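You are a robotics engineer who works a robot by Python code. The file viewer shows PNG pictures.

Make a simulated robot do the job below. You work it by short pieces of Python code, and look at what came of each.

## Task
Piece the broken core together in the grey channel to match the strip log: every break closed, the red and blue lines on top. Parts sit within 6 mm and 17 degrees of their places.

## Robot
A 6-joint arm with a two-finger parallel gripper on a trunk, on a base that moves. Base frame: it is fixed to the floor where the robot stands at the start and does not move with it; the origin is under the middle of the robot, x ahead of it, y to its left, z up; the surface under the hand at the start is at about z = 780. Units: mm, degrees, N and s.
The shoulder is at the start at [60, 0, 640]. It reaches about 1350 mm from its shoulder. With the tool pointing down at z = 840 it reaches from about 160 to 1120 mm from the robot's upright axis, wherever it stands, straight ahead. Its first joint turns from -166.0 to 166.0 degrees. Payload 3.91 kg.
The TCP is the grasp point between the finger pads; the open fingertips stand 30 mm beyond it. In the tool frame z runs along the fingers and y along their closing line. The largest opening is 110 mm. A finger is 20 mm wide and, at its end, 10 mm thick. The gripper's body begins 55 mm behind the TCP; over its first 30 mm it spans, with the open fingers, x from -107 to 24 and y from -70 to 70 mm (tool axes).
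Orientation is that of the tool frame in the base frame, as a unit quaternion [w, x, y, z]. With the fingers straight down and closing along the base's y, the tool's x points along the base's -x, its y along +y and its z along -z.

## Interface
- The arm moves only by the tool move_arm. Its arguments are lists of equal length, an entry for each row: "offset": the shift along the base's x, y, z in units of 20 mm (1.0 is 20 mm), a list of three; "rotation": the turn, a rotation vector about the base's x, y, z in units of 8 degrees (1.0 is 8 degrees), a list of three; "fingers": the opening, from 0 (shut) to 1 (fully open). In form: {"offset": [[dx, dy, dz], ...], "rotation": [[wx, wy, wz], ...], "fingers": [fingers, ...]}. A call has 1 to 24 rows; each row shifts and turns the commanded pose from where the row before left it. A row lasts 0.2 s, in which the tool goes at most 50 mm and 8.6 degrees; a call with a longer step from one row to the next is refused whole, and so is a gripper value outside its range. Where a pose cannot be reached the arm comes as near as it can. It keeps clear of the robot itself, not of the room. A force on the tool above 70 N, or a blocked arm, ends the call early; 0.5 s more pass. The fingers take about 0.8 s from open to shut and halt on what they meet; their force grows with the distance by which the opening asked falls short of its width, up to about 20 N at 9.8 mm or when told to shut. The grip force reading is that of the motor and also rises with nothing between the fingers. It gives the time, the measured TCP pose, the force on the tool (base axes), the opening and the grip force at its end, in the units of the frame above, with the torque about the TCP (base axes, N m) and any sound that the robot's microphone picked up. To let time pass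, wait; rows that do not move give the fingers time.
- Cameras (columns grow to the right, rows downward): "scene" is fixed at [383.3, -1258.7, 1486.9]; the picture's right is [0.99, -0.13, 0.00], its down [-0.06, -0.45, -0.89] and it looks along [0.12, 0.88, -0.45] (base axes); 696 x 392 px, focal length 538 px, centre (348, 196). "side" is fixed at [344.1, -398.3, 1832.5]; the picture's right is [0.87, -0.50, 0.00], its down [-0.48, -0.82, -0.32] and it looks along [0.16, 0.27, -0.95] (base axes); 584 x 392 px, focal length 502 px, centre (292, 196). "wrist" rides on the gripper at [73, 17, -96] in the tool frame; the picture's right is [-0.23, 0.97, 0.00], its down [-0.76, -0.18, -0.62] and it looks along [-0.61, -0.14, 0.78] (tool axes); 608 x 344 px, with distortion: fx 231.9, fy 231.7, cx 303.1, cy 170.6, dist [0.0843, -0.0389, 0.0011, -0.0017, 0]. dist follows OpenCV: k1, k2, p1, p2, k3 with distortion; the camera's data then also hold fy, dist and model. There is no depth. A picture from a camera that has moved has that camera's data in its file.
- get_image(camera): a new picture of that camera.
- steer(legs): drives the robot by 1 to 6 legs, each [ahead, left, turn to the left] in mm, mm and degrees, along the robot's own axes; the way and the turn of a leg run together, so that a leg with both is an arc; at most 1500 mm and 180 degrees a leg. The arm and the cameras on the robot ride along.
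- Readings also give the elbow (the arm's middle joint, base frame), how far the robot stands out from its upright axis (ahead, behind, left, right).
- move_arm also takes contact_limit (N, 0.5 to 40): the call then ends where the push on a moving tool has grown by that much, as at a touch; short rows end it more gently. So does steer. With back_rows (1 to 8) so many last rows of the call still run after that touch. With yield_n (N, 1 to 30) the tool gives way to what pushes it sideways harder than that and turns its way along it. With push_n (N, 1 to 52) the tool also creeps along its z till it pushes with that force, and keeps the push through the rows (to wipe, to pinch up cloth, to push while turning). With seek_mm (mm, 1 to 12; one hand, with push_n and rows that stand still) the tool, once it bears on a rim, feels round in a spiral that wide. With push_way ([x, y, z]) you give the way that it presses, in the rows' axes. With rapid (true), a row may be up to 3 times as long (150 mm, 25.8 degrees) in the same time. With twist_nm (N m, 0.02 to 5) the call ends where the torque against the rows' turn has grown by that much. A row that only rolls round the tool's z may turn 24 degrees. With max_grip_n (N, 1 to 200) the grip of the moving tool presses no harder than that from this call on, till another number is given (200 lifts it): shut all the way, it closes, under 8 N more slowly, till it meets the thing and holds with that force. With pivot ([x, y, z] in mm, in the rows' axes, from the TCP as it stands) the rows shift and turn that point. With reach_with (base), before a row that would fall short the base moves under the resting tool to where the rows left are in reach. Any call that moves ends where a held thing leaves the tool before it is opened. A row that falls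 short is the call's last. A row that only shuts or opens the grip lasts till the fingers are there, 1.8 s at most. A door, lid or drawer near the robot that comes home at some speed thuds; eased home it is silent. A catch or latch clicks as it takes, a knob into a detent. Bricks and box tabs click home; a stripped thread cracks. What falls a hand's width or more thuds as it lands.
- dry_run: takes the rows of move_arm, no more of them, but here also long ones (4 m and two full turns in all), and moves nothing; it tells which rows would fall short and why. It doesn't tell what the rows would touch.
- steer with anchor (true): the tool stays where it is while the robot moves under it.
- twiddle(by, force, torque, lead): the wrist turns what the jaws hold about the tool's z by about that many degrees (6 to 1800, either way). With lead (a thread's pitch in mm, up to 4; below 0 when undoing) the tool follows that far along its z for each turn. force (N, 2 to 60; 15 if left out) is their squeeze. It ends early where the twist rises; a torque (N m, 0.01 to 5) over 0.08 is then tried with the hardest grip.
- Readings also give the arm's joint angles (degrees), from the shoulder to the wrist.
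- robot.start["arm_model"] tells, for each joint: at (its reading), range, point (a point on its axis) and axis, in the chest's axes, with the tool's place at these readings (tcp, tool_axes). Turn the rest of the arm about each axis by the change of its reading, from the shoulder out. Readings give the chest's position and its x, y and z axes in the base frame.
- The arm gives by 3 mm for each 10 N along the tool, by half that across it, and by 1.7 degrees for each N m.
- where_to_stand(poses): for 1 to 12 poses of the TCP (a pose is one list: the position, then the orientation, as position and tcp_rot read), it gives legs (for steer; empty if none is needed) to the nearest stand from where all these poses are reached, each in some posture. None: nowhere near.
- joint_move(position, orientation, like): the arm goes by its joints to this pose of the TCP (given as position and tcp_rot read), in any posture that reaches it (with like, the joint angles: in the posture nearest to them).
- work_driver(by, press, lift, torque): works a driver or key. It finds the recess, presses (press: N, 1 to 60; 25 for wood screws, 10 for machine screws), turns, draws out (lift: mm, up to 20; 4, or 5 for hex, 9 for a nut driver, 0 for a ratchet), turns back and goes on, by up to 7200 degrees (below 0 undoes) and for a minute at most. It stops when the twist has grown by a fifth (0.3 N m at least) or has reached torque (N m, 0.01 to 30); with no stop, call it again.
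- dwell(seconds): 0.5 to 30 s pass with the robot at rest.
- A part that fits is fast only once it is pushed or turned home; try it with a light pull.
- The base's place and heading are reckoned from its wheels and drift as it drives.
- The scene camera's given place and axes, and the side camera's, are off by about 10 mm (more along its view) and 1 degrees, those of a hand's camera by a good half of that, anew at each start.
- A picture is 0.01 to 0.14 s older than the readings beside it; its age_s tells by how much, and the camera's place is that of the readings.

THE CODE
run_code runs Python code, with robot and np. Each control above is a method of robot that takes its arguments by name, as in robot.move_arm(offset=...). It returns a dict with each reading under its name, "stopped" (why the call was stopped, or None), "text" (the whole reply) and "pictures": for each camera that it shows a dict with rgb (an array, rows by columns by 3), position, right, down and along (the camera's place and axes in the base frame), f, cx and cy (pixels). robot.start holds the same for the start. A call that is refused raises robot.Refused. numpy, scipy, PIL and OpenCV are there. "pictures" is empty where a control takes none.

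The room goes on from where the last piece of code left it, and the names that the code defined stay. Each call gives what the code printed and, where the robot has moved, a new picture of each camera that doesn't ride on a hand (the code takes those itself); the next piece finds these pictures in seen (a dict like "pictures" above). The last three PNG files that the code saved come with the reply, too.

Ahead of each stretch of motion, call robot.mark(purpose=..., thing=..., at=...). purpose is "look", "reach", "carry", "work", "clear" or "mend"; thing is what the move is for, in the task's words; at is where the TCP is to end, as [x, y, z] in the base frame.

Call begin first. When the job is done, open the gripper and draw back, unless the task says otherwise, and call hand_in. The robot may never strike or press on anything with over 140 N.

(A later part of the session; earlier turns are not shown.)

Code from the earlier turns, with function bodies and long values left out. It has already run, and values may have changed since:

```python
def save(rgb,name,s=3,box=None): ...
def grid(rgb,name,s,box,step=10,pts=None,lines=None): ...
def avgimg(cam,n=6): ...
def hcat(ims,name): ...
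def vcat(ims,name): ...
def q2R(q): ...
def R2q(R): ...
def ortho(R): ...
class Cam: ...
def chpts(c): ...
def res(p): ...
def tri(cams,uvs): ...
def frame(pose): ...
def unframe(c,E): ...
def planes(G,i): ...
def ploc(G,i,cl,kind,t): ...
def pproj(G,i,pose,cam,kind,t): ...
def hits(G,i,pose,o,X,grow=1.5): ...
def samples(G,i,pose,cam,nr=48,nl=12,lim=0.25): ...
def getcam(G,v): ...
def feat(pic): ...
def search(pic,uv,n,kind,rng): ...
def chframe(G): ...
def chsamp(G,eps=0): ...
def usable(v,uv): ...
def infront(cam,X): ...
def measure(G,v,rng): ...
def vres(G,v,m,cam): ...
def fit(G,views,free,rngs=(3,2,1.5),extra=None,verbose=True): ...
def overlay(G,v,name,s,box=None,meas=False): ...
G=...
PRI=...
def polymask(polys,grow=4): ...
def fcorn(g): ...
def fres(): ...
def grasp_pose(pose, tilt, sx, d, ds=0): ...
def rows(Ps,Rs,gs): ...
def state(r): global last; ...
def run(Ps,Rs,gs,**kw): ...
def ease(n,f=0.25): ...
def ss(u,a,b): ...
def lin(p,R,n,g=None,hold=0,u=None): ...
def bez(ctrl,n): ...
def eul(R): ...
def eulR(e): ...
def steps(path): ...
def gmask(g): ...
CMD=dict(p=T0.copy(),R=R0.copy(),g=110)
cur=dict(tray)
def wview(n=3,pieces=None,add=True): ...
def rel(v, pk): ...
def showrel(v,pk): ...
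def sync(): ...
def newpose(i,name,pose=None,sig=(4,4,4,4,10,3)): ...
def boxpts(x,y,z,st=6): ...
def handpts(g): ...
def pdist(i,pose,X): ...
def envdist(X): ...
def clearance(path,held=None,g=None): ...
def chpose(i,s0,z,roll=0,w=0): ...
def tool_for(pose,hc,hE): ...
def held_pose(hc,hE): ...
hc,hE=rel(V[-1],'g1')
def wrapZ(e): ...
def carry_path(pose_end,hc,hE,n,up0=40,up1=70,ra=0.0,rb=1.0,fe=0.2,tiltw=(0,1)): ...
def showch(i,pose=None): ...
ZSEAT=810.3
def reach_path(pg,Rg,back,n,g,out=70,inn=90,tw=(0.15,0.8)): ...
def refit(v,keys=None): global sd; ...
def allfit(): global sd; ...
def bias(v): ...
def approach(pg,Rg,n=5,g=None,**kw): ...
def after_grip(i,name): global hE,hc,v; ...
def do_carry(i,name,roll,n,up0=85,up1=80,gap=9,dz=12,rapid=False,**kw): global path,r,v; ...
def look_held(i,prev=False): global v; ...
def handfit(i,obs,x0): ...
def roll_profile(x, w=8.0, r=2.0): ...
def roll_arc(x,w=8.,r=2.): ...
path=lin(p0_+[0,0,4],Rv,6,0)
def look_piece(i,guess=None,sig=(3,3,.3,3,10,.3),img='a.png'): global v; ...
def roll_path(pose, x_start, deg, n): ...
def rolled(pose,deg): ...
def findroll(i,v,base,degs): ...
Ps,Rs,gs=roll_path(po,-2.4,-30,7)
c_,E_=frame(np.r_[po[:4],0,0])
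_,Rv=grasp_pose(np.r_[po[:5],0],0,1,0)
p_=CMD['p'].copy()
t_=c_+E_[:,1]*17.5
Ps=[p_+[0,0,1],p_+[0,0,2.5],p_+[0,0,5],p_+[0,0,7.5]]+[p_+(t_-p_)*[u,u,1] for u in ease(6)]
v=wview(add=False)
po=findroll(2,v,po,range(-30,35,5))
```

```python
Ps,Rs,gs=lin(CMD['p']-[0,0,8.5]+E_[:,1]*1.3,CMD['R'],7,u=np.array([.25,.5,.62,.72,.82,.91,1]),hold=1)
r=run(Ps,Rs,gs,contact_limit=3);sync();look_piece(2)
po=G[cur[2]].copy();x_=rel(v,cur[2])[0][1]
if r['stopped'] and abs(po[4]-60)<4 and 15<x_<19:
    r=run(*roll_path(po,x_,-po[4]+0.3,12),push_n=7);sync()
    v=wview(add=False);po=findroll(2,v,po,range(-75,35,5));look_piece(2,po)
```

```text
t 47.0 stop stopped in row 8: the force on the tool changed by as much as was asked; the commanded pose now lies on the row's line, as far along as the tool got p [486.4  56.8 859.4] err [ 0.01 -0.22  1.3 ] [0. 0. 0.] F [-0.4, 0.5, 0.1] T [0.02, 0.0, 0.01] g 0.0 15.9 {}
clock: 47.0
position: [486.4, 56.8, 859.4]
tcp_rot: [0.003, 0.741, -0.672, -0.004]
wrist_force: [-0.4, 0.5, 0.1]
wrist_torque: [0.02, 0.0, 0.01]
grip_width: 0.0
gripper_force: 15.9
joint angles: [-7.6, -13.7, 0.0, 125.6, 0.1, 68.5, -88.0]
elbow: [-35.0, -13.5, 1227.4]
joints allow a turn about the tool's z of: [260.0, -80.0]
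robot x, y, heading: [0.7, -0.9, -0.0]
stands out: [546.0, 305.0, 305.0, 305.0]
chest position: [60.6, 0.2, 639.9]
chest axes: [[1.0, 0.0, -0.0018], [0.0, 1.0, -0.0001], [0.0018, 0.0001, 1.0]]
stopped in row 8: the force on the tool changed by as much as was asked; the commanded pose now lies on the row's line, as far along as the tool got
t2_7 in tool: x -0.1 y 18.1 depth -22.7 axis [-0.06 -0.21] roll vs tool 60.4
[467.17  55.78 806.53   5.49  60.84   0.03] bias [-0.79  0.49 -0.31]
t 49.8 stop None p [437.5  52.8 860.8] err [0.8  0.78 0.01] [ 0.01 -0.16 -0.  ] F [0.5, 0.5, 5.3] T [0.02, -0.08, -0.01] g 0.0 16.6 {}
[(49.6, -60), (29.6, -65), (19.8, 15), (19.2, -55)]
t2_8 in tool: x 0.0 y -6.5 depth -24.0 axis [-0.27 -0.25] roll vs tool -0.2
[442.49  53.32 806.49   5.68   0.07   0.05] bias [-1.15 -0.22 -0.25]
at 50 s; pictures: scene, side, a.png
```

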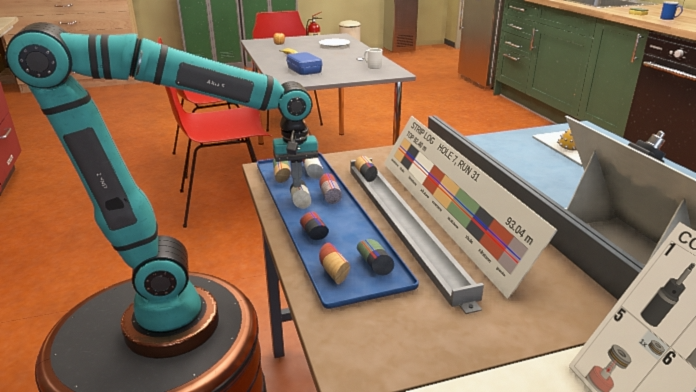

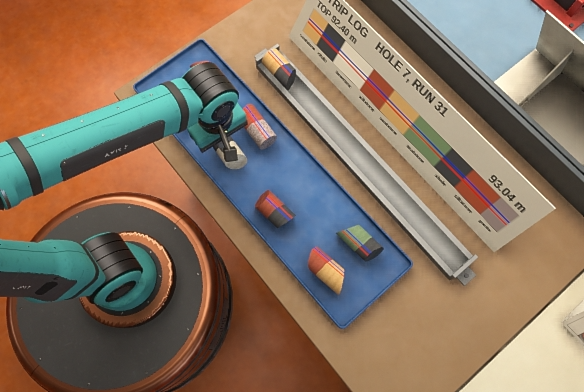

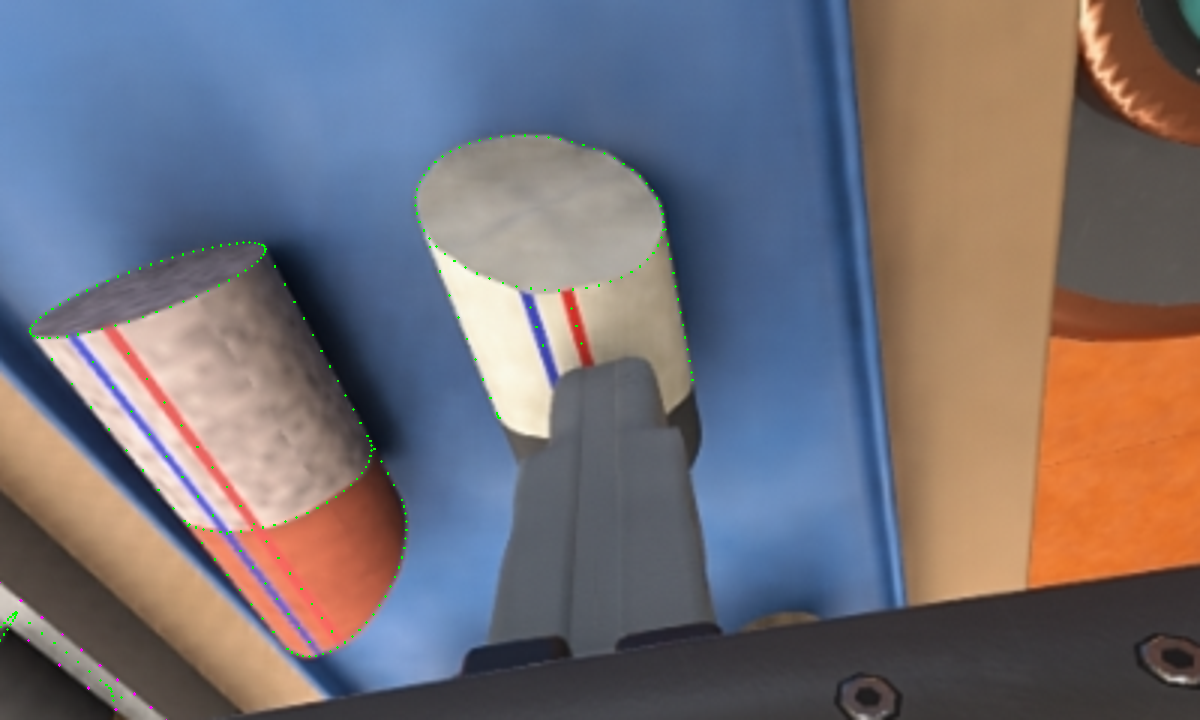

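```python
po=G[cur[2]].copy();c_,E_=frame(np.r_[po[:4],0,0]);_,Rv=grasp_pose(np.r_[po[:5],0],0,1,0)
p_=CMD['p'].copy();t_=c_-bias(v);t_[2]=p_[2]+7.5
Ps=[p_+[0,0,1],p_+[0,0,2.2],p_+[0,0,3.6],p_+[0,0,5.5],p_+[0,0,7.5]]+[p_+(t_-p_)*[u,u,1] for u in ease(4)]
r=run(Ps,[CMD['R']]*5+[Rv]*4,[0]*7+[58]*2);sync()
v=wview(add=False);po=findroll(2,v,po,range(-30,100,5));look_piece(2,po)
```

```text
t 52.0 stop None p [443.8  52.2 867.7] err [ 0.16 -1.34 -0.6 ] [-0.01  0.16  0.  ] F [1.0, 1.4, 0.5] T [0.01, -0.01, 0.01] g 57.7 0.0 {}
[(101.1, 0), (40.0, 5), (33.5, -5), (25.8, -10)]
t2_9 in tool: x -0.5 y -0.3 depth -30.3 axis [-0.24 -0.25] roll vs tool -0.0
[442.46  53.27 806.44   5.67   0.05   0.12] bias [-1.49  0.42 -0.93]
at 52 s; pictures: scene, side, a.png
```

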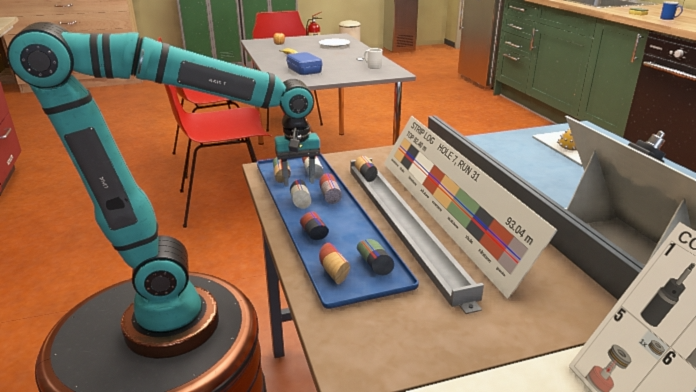

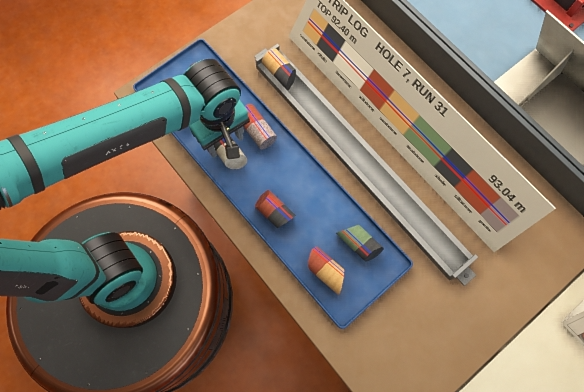

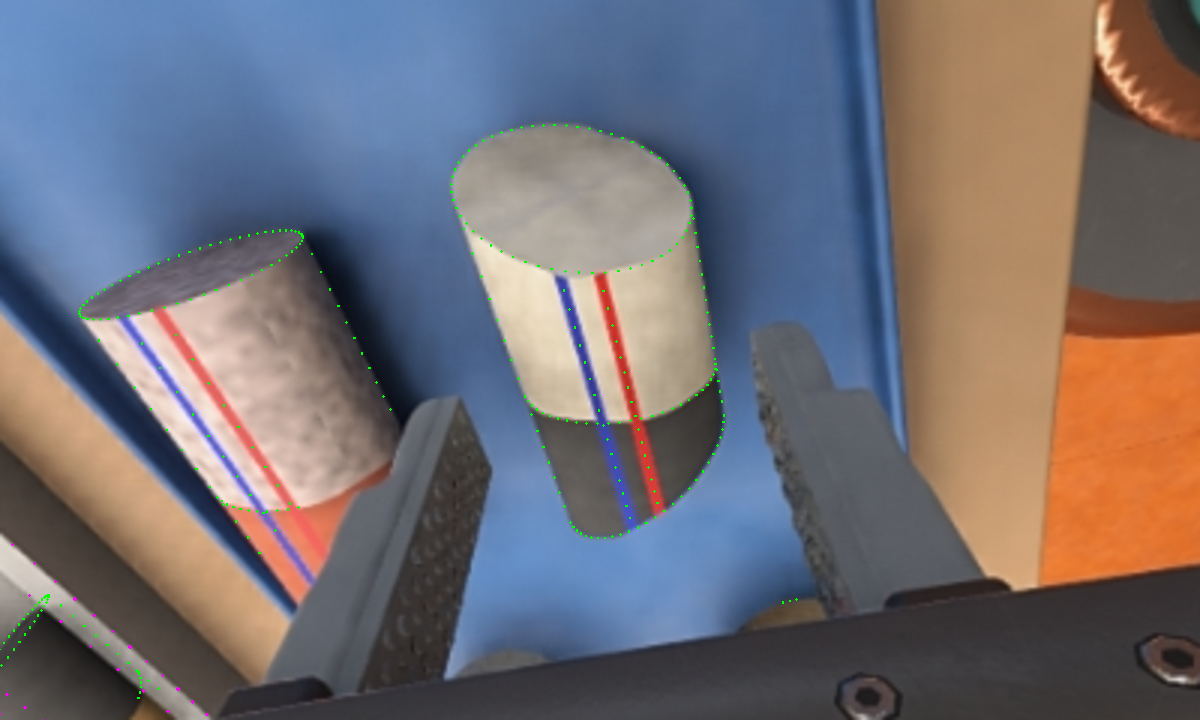

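```python
po=G[cur[2]].copy();po[5]=0
pg,Rg=grasp_pose(po,0,1,7.5)
robot.mark(purpose='mend',thing='second core piece (shale and limestone), to pick it up again',at=pg.round(1).tolist())
r=approach(pg-bias(v),Rg,5)
look_piece(2);c_,_=rel(v,cur[2])
if abs(c_[1])<1.5 and 6<30-c_[2]<8.8:
    r=run([CMD['p']],[CMD['R']],[0]);sync();after_grip(2,'g2b')
```

```text
t 53.5 stop None p [441.7  54.  829.4] err [-2.25  1.15 -0.47] [-0.01  0.16  0.01] F [0.3, -0.3, 0.7] T [-0.02, 0.03, 0.02] g 57.7 0.0 {}
t2_10 in tool: x 0.6 y -1.2 depth 6.9 axis [-0.24 -0.25] roll vs tool -0.0
[442.5   53.43 806.34   5.61   0.07   0.13] bias [-0.44 -0.17  0.04]
t 54.4 stop None p [441.9  54.1 829.3] err [ 0.2  0.1 -0.1] [ 0.01 -0.16  0.  ] F [0.7, 0.0, 0.2] T [0.01, 0.02, -0.03] g 46.9 19.4 {'mean force': [0.02, -0.28, 0.16]}
g2b in tool: x 0.5 y -0.1 depth 6.9 axis [-0.25 -0.35] roll vs tool -0.1
at 54 s; pictures: scene, side, a.png
```

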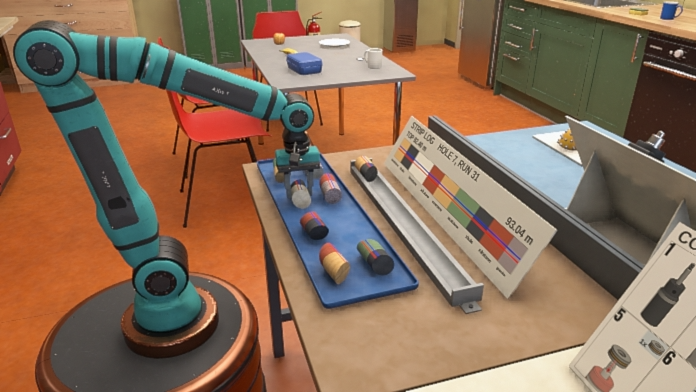

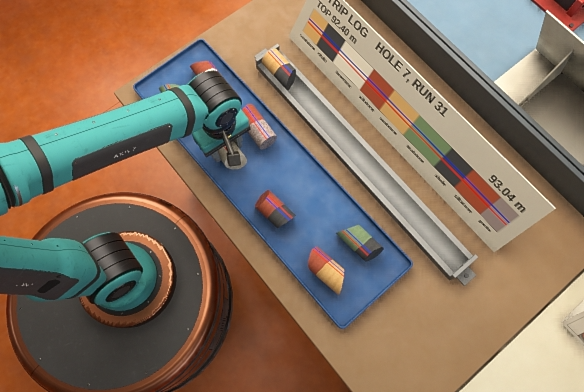

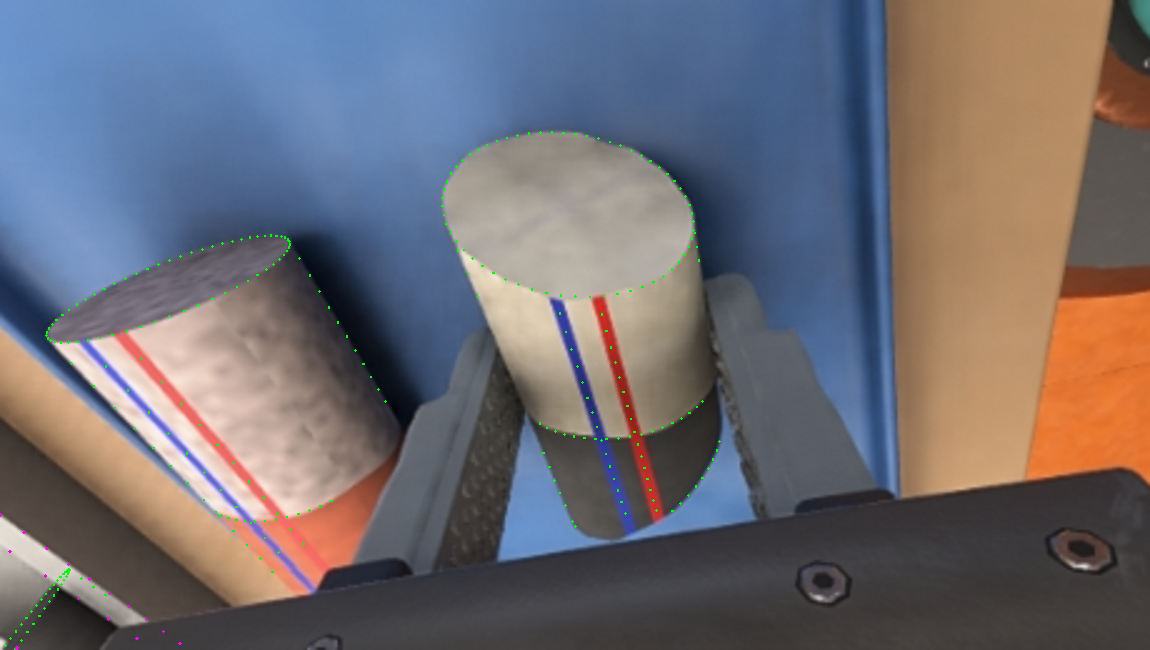

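```python
s1=showch(1)[1]
robot.mark(purpose='carry',thing='second core piece (shale and limestone)',at=tool_for(chpose(2,s1,ZSEAT,0),hc,hE)[0].round(1).tolist())
r=run(*lin(CMD['p']+[0,0,10],CMD['R'],3));sync();look_held(2)
c_,E_=rel(v,cur[2])
if abs(c_[2]-hc[2])<0.7:
    ok=do_carry(2,'second core piece (shale and limestone)',0,19,up0=70,up1=70)
```

```text
P1 s 3.9..85.5 w -0.2 z 810.2 yaw 0.1 roll 0.0 pitch -0.0
t 55.6 stop None p [443.   51.9 838.5] err [ 1.1 -2.2 -0.8] [-0.01  0.16 -0.  ] F [0.1, -0.2, -2.9] T [-0.01, -0.01, -0.01] g 46.9 19.7 {}
h2_2 in tool: x 0.6 y -0.1 depth 6.9 axis [-0.28 -0.4 ] roll vs tool -0.1
P1 s 3.9..85.5 w -0.2 z 810.2 yaw 0.1 roll 0.0 pitch -0.0
P2 s 98.1..167.6 w -223.6 z 815.2 yaw -3.6 roll -0.0 pitch 0.2
bias [-1.34  1.31 -0.2 ]
P1 s 3.9..85.5 w -0.2 z 810.2 yaw 0.1 roll 0.0 pitch -0.0
(np.float64(19.3), np.float64(0.2)) {'fing-rail': (13.8, 18), 'fing-P1': (16.9, 18), 'held-tray': (11.9, 0), 'held-rail': (6.3, 18), 'held-P1': (9.2, 14)}
every row is in reach
NOT RUN {'held-P1': (9.2, 14)}
at 56 s; pictures: scene, side, a.png
```

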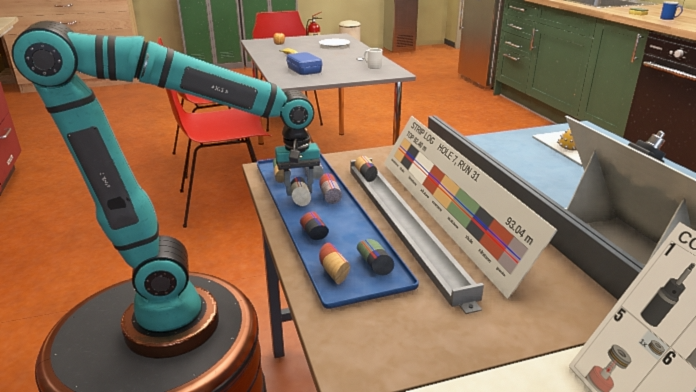

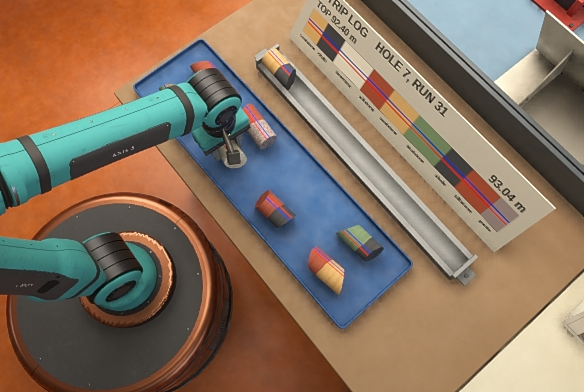

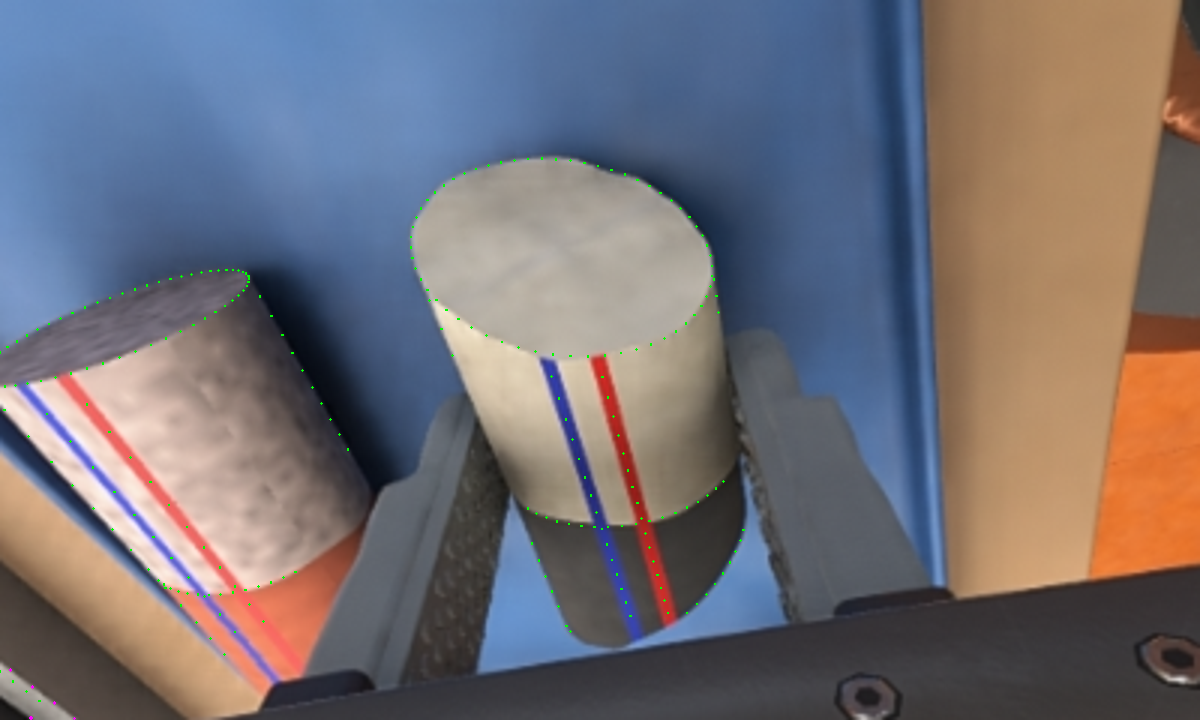

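```python
def carry_path(pose_end,hc,hE,n,up0=40,up1=70,ra=0.0,rb=1.0,fe=0.2,tiltw=(0,1),back=18,side=0):
    p_,R_=CMD['p'],CMD['R'];c0=p_+R_@hc;pt,Rt=tool_for(pose_end,hc,hE);c1=pose_end[:3];Z=np.array([0,0,1.]);o,a,b=chframe(G)
    Cs,u=bez([c0,c0+Z*up0,c0+Z*up0+(c1-c0)*[.1,.1,0],c1+Z*up1+(c0-c1)*[.1,.1,0]+a*back-b*side,c1+Z*up1+a*back,c1],n)
    e0,e1=eul(R_),eul(Rt);tt=(np.arange(n)+1)/n
    w=np.interp((tt-ra)/(rb-ra),np.linspace(0,1,101),np.r_[0,ease(100,fe)]);w2=ss(tt,*tiltw)
    Rs=[eulR(e0+(e1-e0)*[a,b,b]) for a,b in zip(w,w2)]
    return [c-R@hc for c,R in zip(Cs,Rs)],Rs,[0]*n
def do_carry(i,name,roll,n,up0=85,up1=80,gap=8,dz=10,rapid=False,go=True,**kw):
    global v,path,r
    s1=showch(i-1)[1]
    path=carry_path(chpose(i,s1+gap,ZSEAT+dz,roll),hc,hE,n,up0,up1,**kw)
    cl=clearance(path,(i,hc,hE));print(steps(path),cl);dr=robot.dry_run(**rows(*path))['text'];print(dr)
    bad={k:x for k,x in cl.items() if 'tray' not in k and x[0]<(3 if x[1]>=n-3 else 8)}
    if not go or bad or 'every row' not in dr or(steps(path)[1]>8.55 and not rapid): print('NOT RUN',bad);return False
    robot.mark(purpose='carry',thing=name,at=tool_for(chpose(i,s1,ZSEAT,roll),hc,hE)[0].round(1).tolist())
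    r=run(*path,**({'rapid':True} if rapid else {}));sync();print(r['joint angles'])
    look_held(i);return not r['stopped']
ok=do_carry(2,'second core piece (shale and limestone)',0,19,up0=70,up1=70)
```

```text
P1 s 3.9..85.5 w -0.2 z 810.2 yaw 0.1 roll 0.0 pitch -0.0
(np.float64(19.4), np.float64(0.2)) {'fing-rail': (11.8, 18), 'fing-P1': (15.8, 18), 'held-tray': (11.9, 0), 'held-rail': (5.7, 18), 'held-P1': (8.2, 18)}
every row is in reach
t 59.7 stop None p [660.2  95.5 842.8] err [-1.38  1.57 -0.61] [-0.09 -0.06 -0.31] F [0.2, -0.4, -2.9] T [0.01, 0.01, 0.02] g 46.9 20.5 {}
[-8.9, 3.8, 0.0, 109.8, 0.4, 66.3, -90.1]
h2_3 in tool: x 0.5 y -0.1 depth 6.7 axis [-0.17 -0.55] roll vs tool -0.2
P1 s 3.9..85.5 w -0.2 z 810.2 yaw 0.1 roll 0.0 pitch -0.0
P2 s 91.4..160.8 w -0.5 z 820.5 yaw -0.5 roll -0.1 pitch 0.1
bias [0.53 0.4  1.04]
at 60 s; pictures: scene, side, a.png
```

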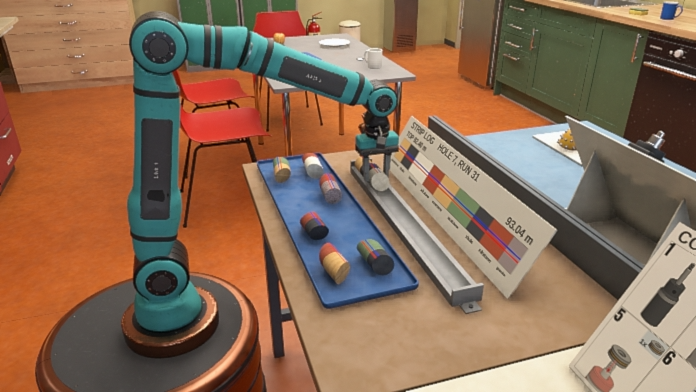

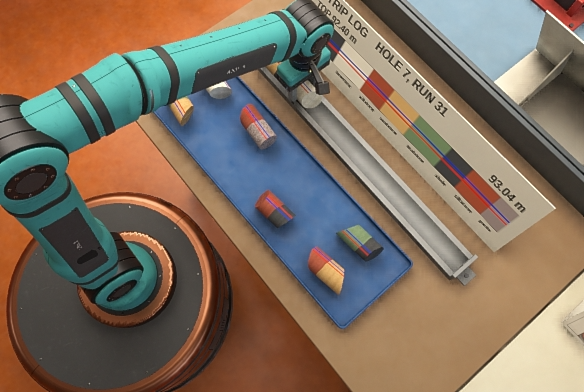

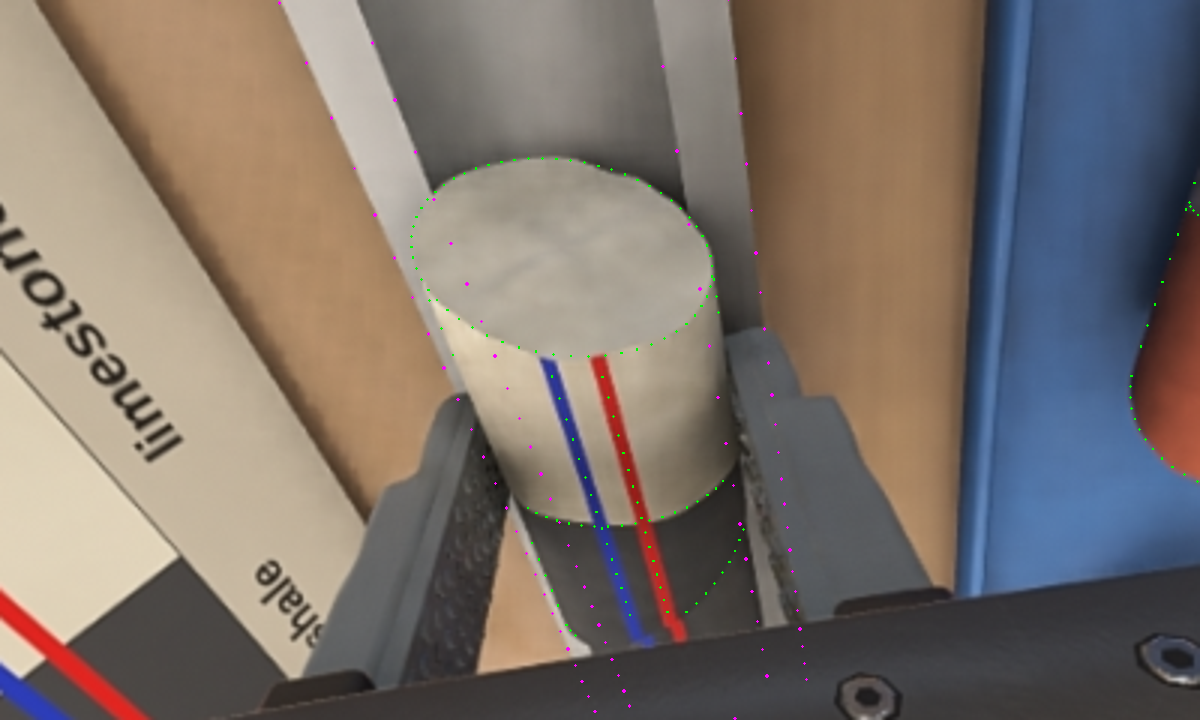

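```python
def move_held(i,s0,z,n,roll=0,w=0,u=None,hold=0,**kw):
    global r
    c_,E_=rel(v,cur[i]);pt,Rt=tool_for(chpose(i,s0,z,roll,w),c_,hE)
    r=run(*lin(pt-bias(v),Rt,n,u=u,hold=hold),**kw);sync();look_held(i)
def run(Ps,Rs,gs,**kw):
    a=rows(Ps,Rs,gs);r=robot.move_arm(**a,**kw)
    CMD.update(p=np.array(Ps[-1]),R=np.array(Rs[-1]),g=gs[-1]);p,R=state(r)
    if r['stopped']: CMD.update(p=p,R=R)
    return r
s1=showch(1)[1]
move_held(2,s1+2.5,ZSEAT+0.8,4,hold=2,contact_limit=4)
```

```text
P1 s 3.9..85.5 w -0.2 z 810.2 yaw 0.1 roll 0.0 pitch -0.0
t 61.1 stop None p [659.7  97.9 834.3] err [-0.43 -1.04  0.91] [-0.07 -0.39  0.43] F [2.3, 0.9, -1.3] T [0.0, -0.01, 0.08] g 46.9 20.3 {'mean force': [1.36, 0.35, -1.65]}
h2_4 in tool: x 0.6 y -0.0 depth 6.9 axis [-0.3  -0.33] roll vs tool 0.0
P1 s 3.9..85.5 w -0.2 z 810.2 yaw 0.1 roll 0.0 pitch -0.0
P2 s 88.6..158.0 w -0.9 z 811.3 yaw 0.1 roll -0.3 pitch 0.1
bias [0.07 0.76 0.14]
at 61 s; pictures: scene, side, a.png
```

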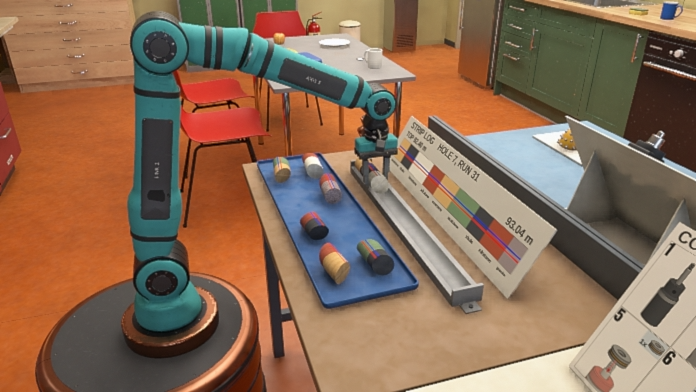

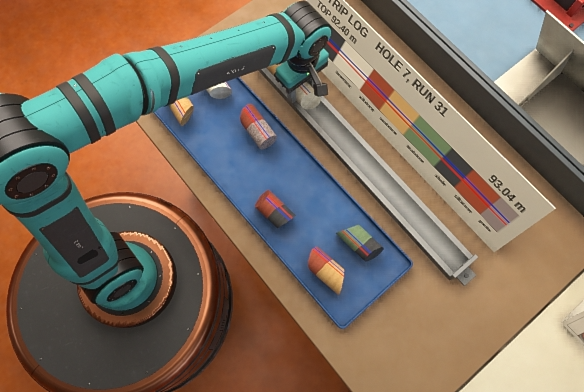

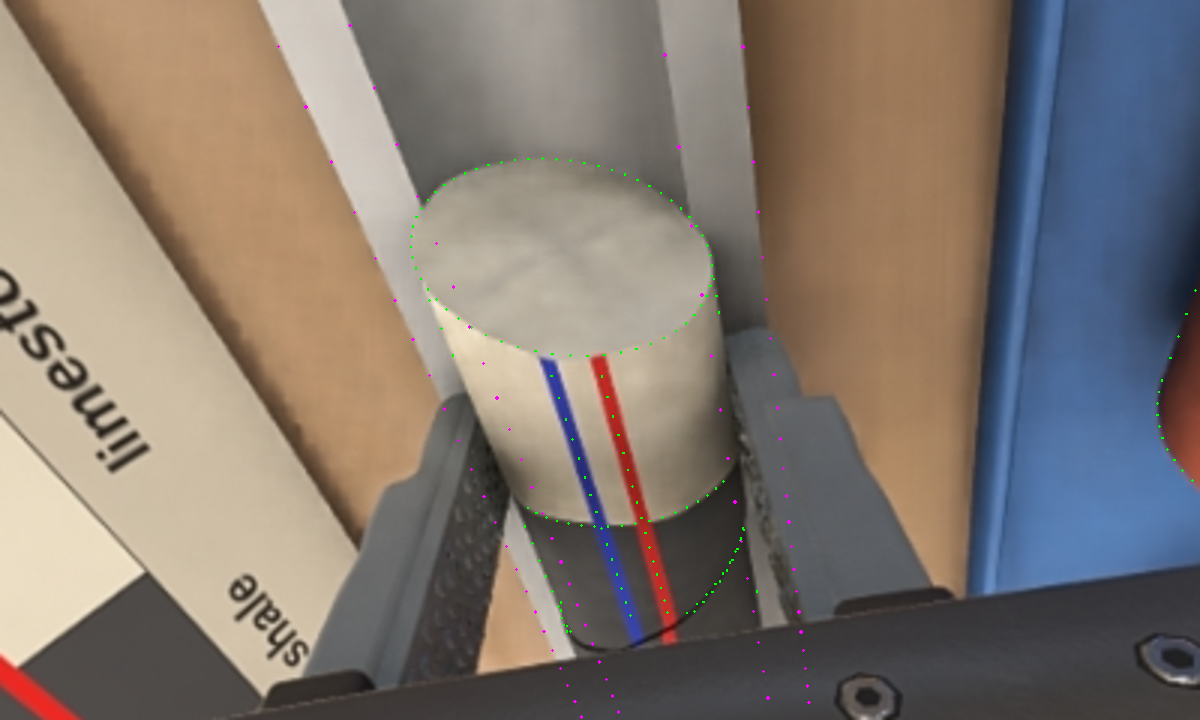

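```python
move_held(2,s1-0.2,ZSEAT+0.4,4,hold=4,contact_limit=5)
grid(v['pic']['rgb'],'b.png',9,(255,150,375,230),0);
```

```text
t 62.9 stop None p [661.9 101.  833.9] err [ 1.69 -0.31  0.23] [-0.11  0.1  -0.06] F [0.0, -2.0, 0.3] T [-0.22, 0.06, 0.03] g 46.9 20.0 {'mean force': [0.15, -1.97, 0.49]}
h2_5 in tool: x 0.5 y -0.1 depth 6.9 axis [-0.28 -0.52] roll vs tool -0.1
P1 s 3.9..85.5 w -0.2 z 810.2 yaw 0.1 roll 0.0 pitch -0.0
P2 s 85.5..154.9 w 0.1 z 810.7 yaw -0.3 roll 0.0 pitch 0.2
bias [-1.56  0.86 -0.11]
at 63 s; pictures: scene, side, a.png, b.png
```

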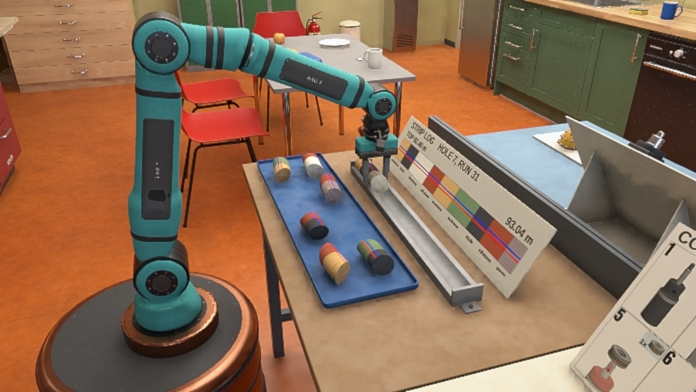

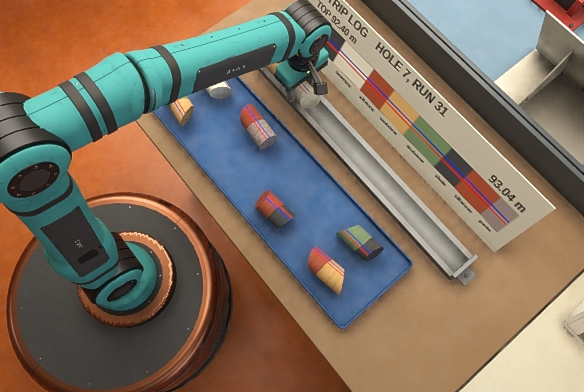

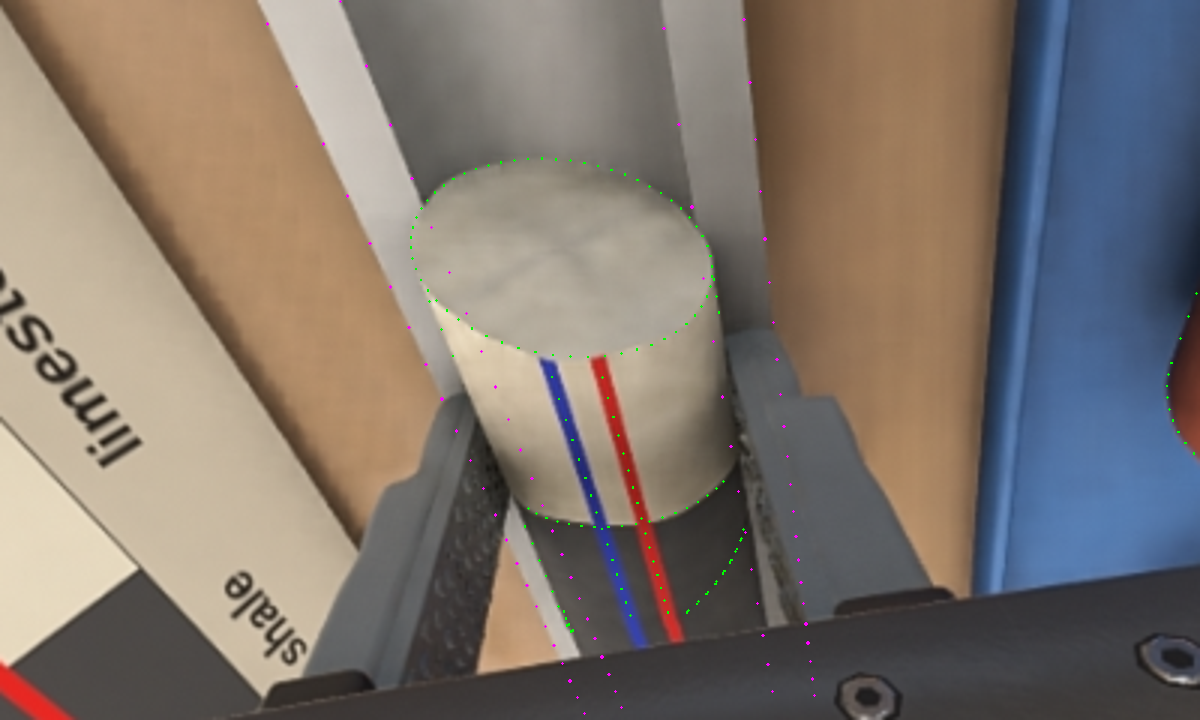

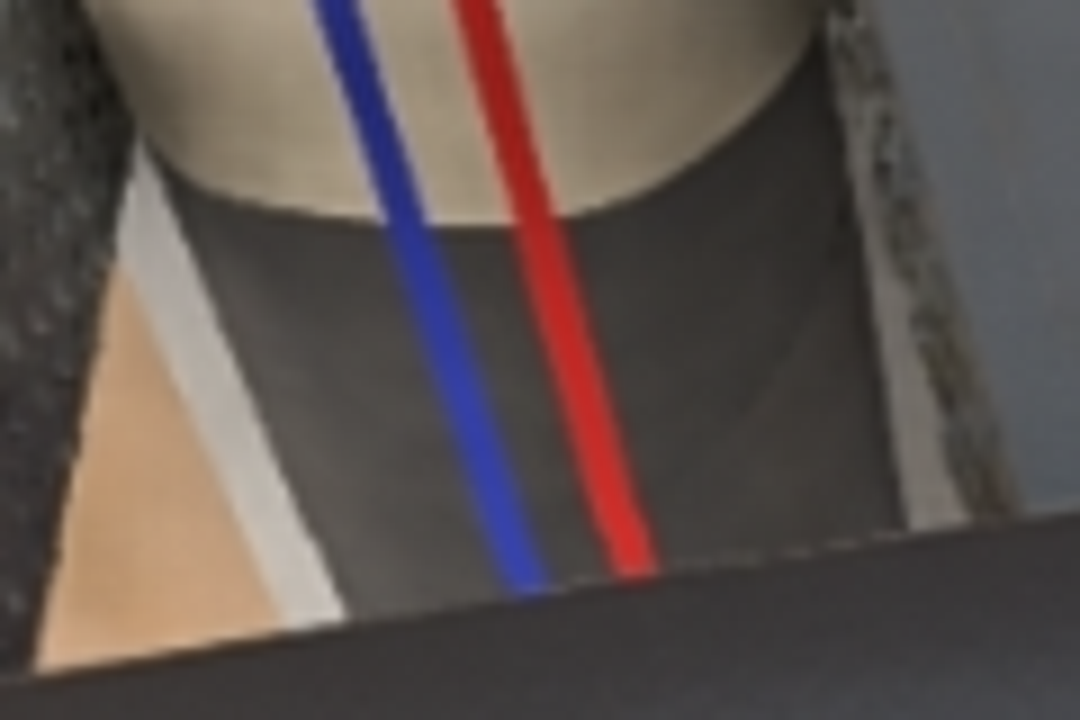

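```python
def release(i,name,up=38):
    global r,v
    p_=CMD['p'].copy();robot.mark(purpose='clear',thing=name,at=(p_+[0,0,up]).round(1).tolist())
    Ps=[p_]+[p_+[0,0,up*u] for u in ease(4)]
    r=run(Ps,[CMD['R']]*5,[60]*5);sync()
    po=G[cur[i]].copy();po[2]=ZSEAT;newpose(i,'c%d'%i,po,(1,2,.5,.5,5,.5))
    v=wview(add=False);PRI[v['jit']]=(np.zeros(6),np.array([.7,.7,.7,.12,.12,.12]));refit(v,['c%d'%i]);showch(i-1);showch(i);print(bias(v))
    hcat([overlay(G,v,None,3,(200,0,440,240)),grid(v['pic']['rgb'],None,3,(200,0,440,240),0)],'a.png')
release(2,'second core piece (shale and limestone)')
print(G['t3'],G['t5'])
```

```text
t 65.5 stop None p [662.4 103.  871.6] err [ 0.5  2.  -0.3] [0. 0. 0.] F [-0.2, 0.6, 0.1] T [-0.02, 0.02, -0.02] g 59.8 0.1 {}
P1 s 3.9..85.5 w -0.2 z 810.2 yaw 0.1 roll 0.0 pitch -0.0
P2 s 85.0..154.4 w 0.2 z 810.2 yaw -0.2 roll -0.1 pitch 0.2
[-0.46  0.72 -0.71]
[ 493.13  234.44  806.3  -175.2   -58.91    0.07] [ 400.4   216.99  806.42 -178.15   14.46    0.05]
at 65 s; pictures: scene, side, a.png
```

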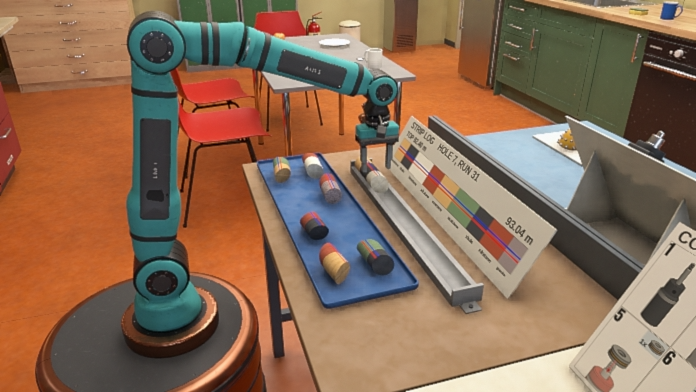

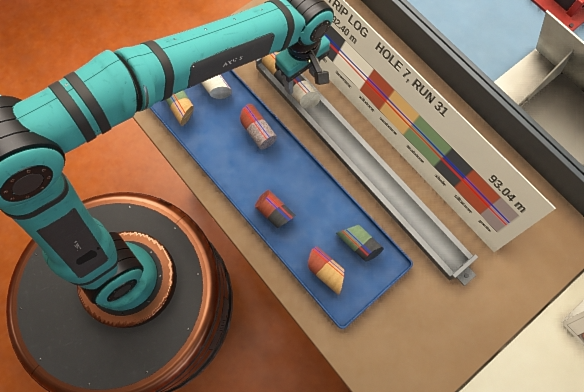

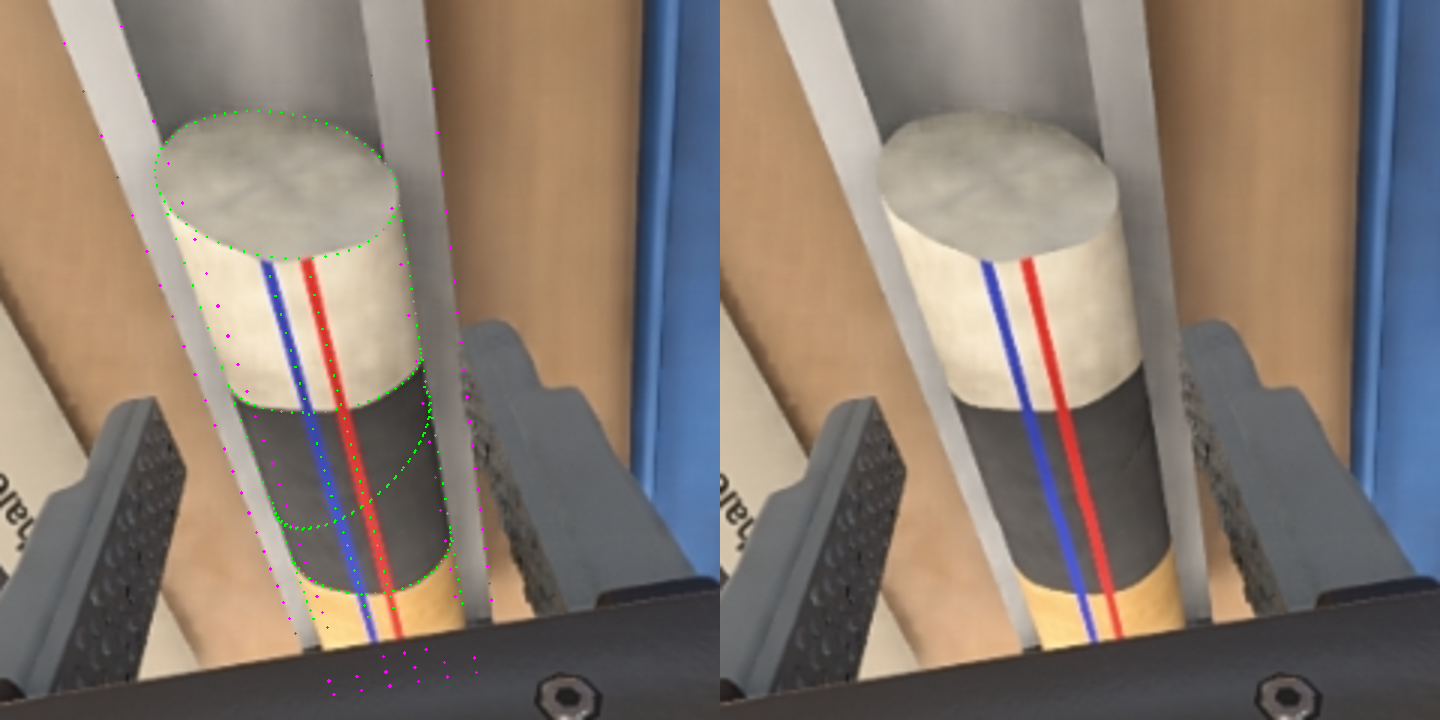

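```python
N={3:'third core piece (limestone and siltstone)',4:'fourth core piece (siltstone and sandstone)',5:'fifth core piece (sandstone and mudstone)',6:'sixth core piece (mudstone and shale)',7:'seventh core piece (shale and siltstone)',8:'eighth core piece (siltstone and granite)'}
def reach_path(pre,Rg,n,g,out=20,inn=60,tw=(0.0,0.8)):
    p_,R_=CMD['p'],CMD['R']
    Ps,u=bez([p_,p_+np.array([0,0,out])+(pre-p_)*[.1,.1,0],pre-Rg[:,2]*inn,pre-Rg[:,2]*inn*.7,pre-Rg[:,2]*inn*.4,pre],n)
    e0,e1=eul(R_),eul(Rg);tt=(np.arange(n)+1)/n
    return list(Ps),[eulR(e0+(e1-e0)*t) for t in ss(tt,*tw)],[g]*n
po=G['t3'].copy();po[5]=0;c_,E_=frame(np.r_[po[:4],0,0]);_,Rv=grasp_pose(po,0,-1,0)
p0_=c_-E_[:,1]*12.5+E_[:,2]*54
path=reach_path(p0_+[0,0,6],Rv,11,0,20,25);cl=clearance(path,g=0.1);print(steps(path),cl,clearance(path,g=60),eul(Rv))
robot.mark(purpose='reach',thing=N[3],at=p0_.round(1).tolist())
r=run(*path);sync();look_piece(3)
```

```text
(np.float64(24.2), np.float64(0.7)) {'fing-P1': (15.7, 1), 'fing-P2': (11.0, 0), 'fing-P3': (6.3, 10)} {'fing-P1': (18.9, 2), 'fing-P2': (19.0, 1), 'fing-P3': (10.9, 10)} [94.8  0.   0. ]
t 68.1 stop None p [505.5 235.  866.1] err [-0.08 -0.48 -0.2 ] [ 0.24  0.09 -0.02] F [-0.8, -0.3, -0.1] T [0.0, 0.02, 0.02] g 0.0 15.8 {}
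t3_11 in tool: x -0.6 y 13.0 depth -30.1 axis [-0.19  0.08] roll vs tool -59.7
[ 492.85  234.93  806.16 -175.58  -59.72    0.11] bias [0.35 0.2  0.12]
at 68 s; pictures: scene, side, a.png
```

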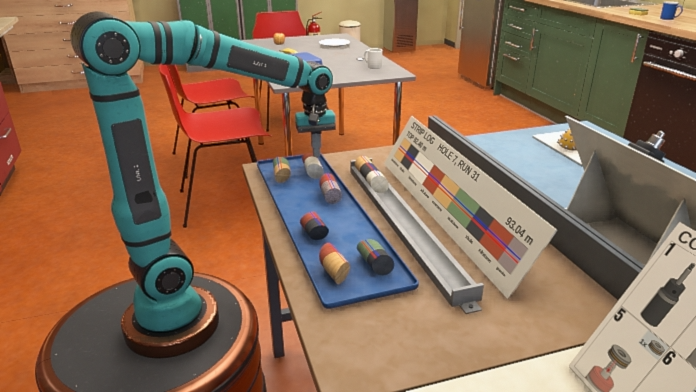

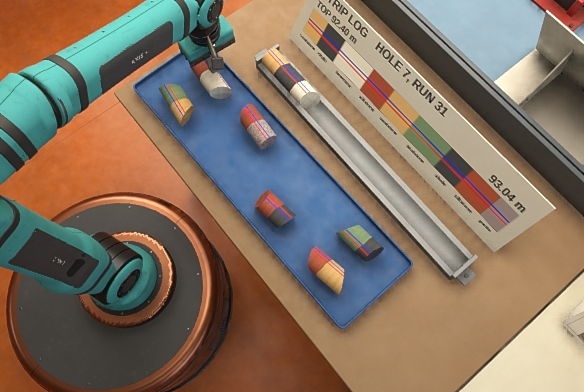

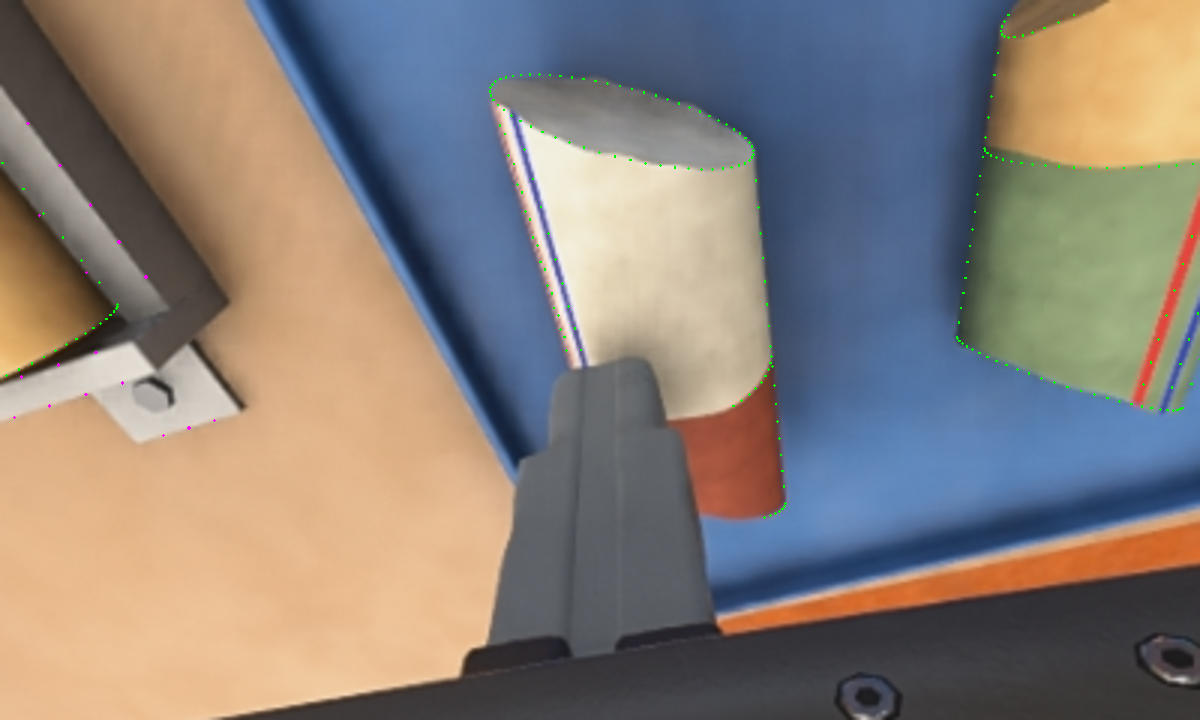

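```python
Ps,Rs,gs=lin(CMD['p']-[0,0,8.3],CMD['R'],6,u=np.array([.3,.55,.68,.8,.9,1]),hold=2)
r=run(Ps,Rs,gs,contact_limit=3);sync();look_piece(3)
po=G[cur[3]].copy();x_=-rel(v,cur[3])[0][1]
if r['stopped'] and abs(po[4]+60)<4 and -16<x_<-10:
    path=roll_path(po,x_,-15-po[4],9)
    robot.mark(purpose='work',thing=N[3]+', to roll its lines up',at=path[0][-1].round(1).tolist())
    r=run(*path,push_n=7);sync()
    v=wview(add=False);po=findroll(3,v,po,range(-15,70,5));look_piece(3,po)
```

```text
t 69.6 stop stopped in row 5: the force on the tool changed by as much as was asked; the commanded pose now lies on the row's line, as far along as the tool got p [506.  235.3 860.8] err [0.5 0.3 3. ] [0. 0. 0.] F [0.8, 1.3, 0.9] T [0.01, -0.01, 0.01] g 0.0 15.6 {}
t3_12 in tool: x 0.0 y 12.3 depth -24.7 axis [-0.09  0.12] roll vs tool -59.4
[ 492.85  234.91  806.1  -175.46  -59.45    0.15] bias [-0.73  0.39 -0.03]
t 71.8 stop None p [469.4 230.1 861.1] err [ 0.05 -2.29  0.19] [-0.16 -0.17 -0.  ] F [0.6, 1.1, 6.3] T [-0.05, -0.03, 0.0] g 0.0 16.0 {}
[(29.3, 45), (15.6, 35), (13.2, 40), (9.7, -15)]
t3_13 in tool: x 0.2 y -6.0 depth -24.8 axis [0.51 0.08] roll vs tool -14.7
[ 474.42  232.99  806.13 -174.82  -14.78    0.19] bias [-0.92  2.32 -0.22]
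at 72 s; pictures: scene, side, a.png
```

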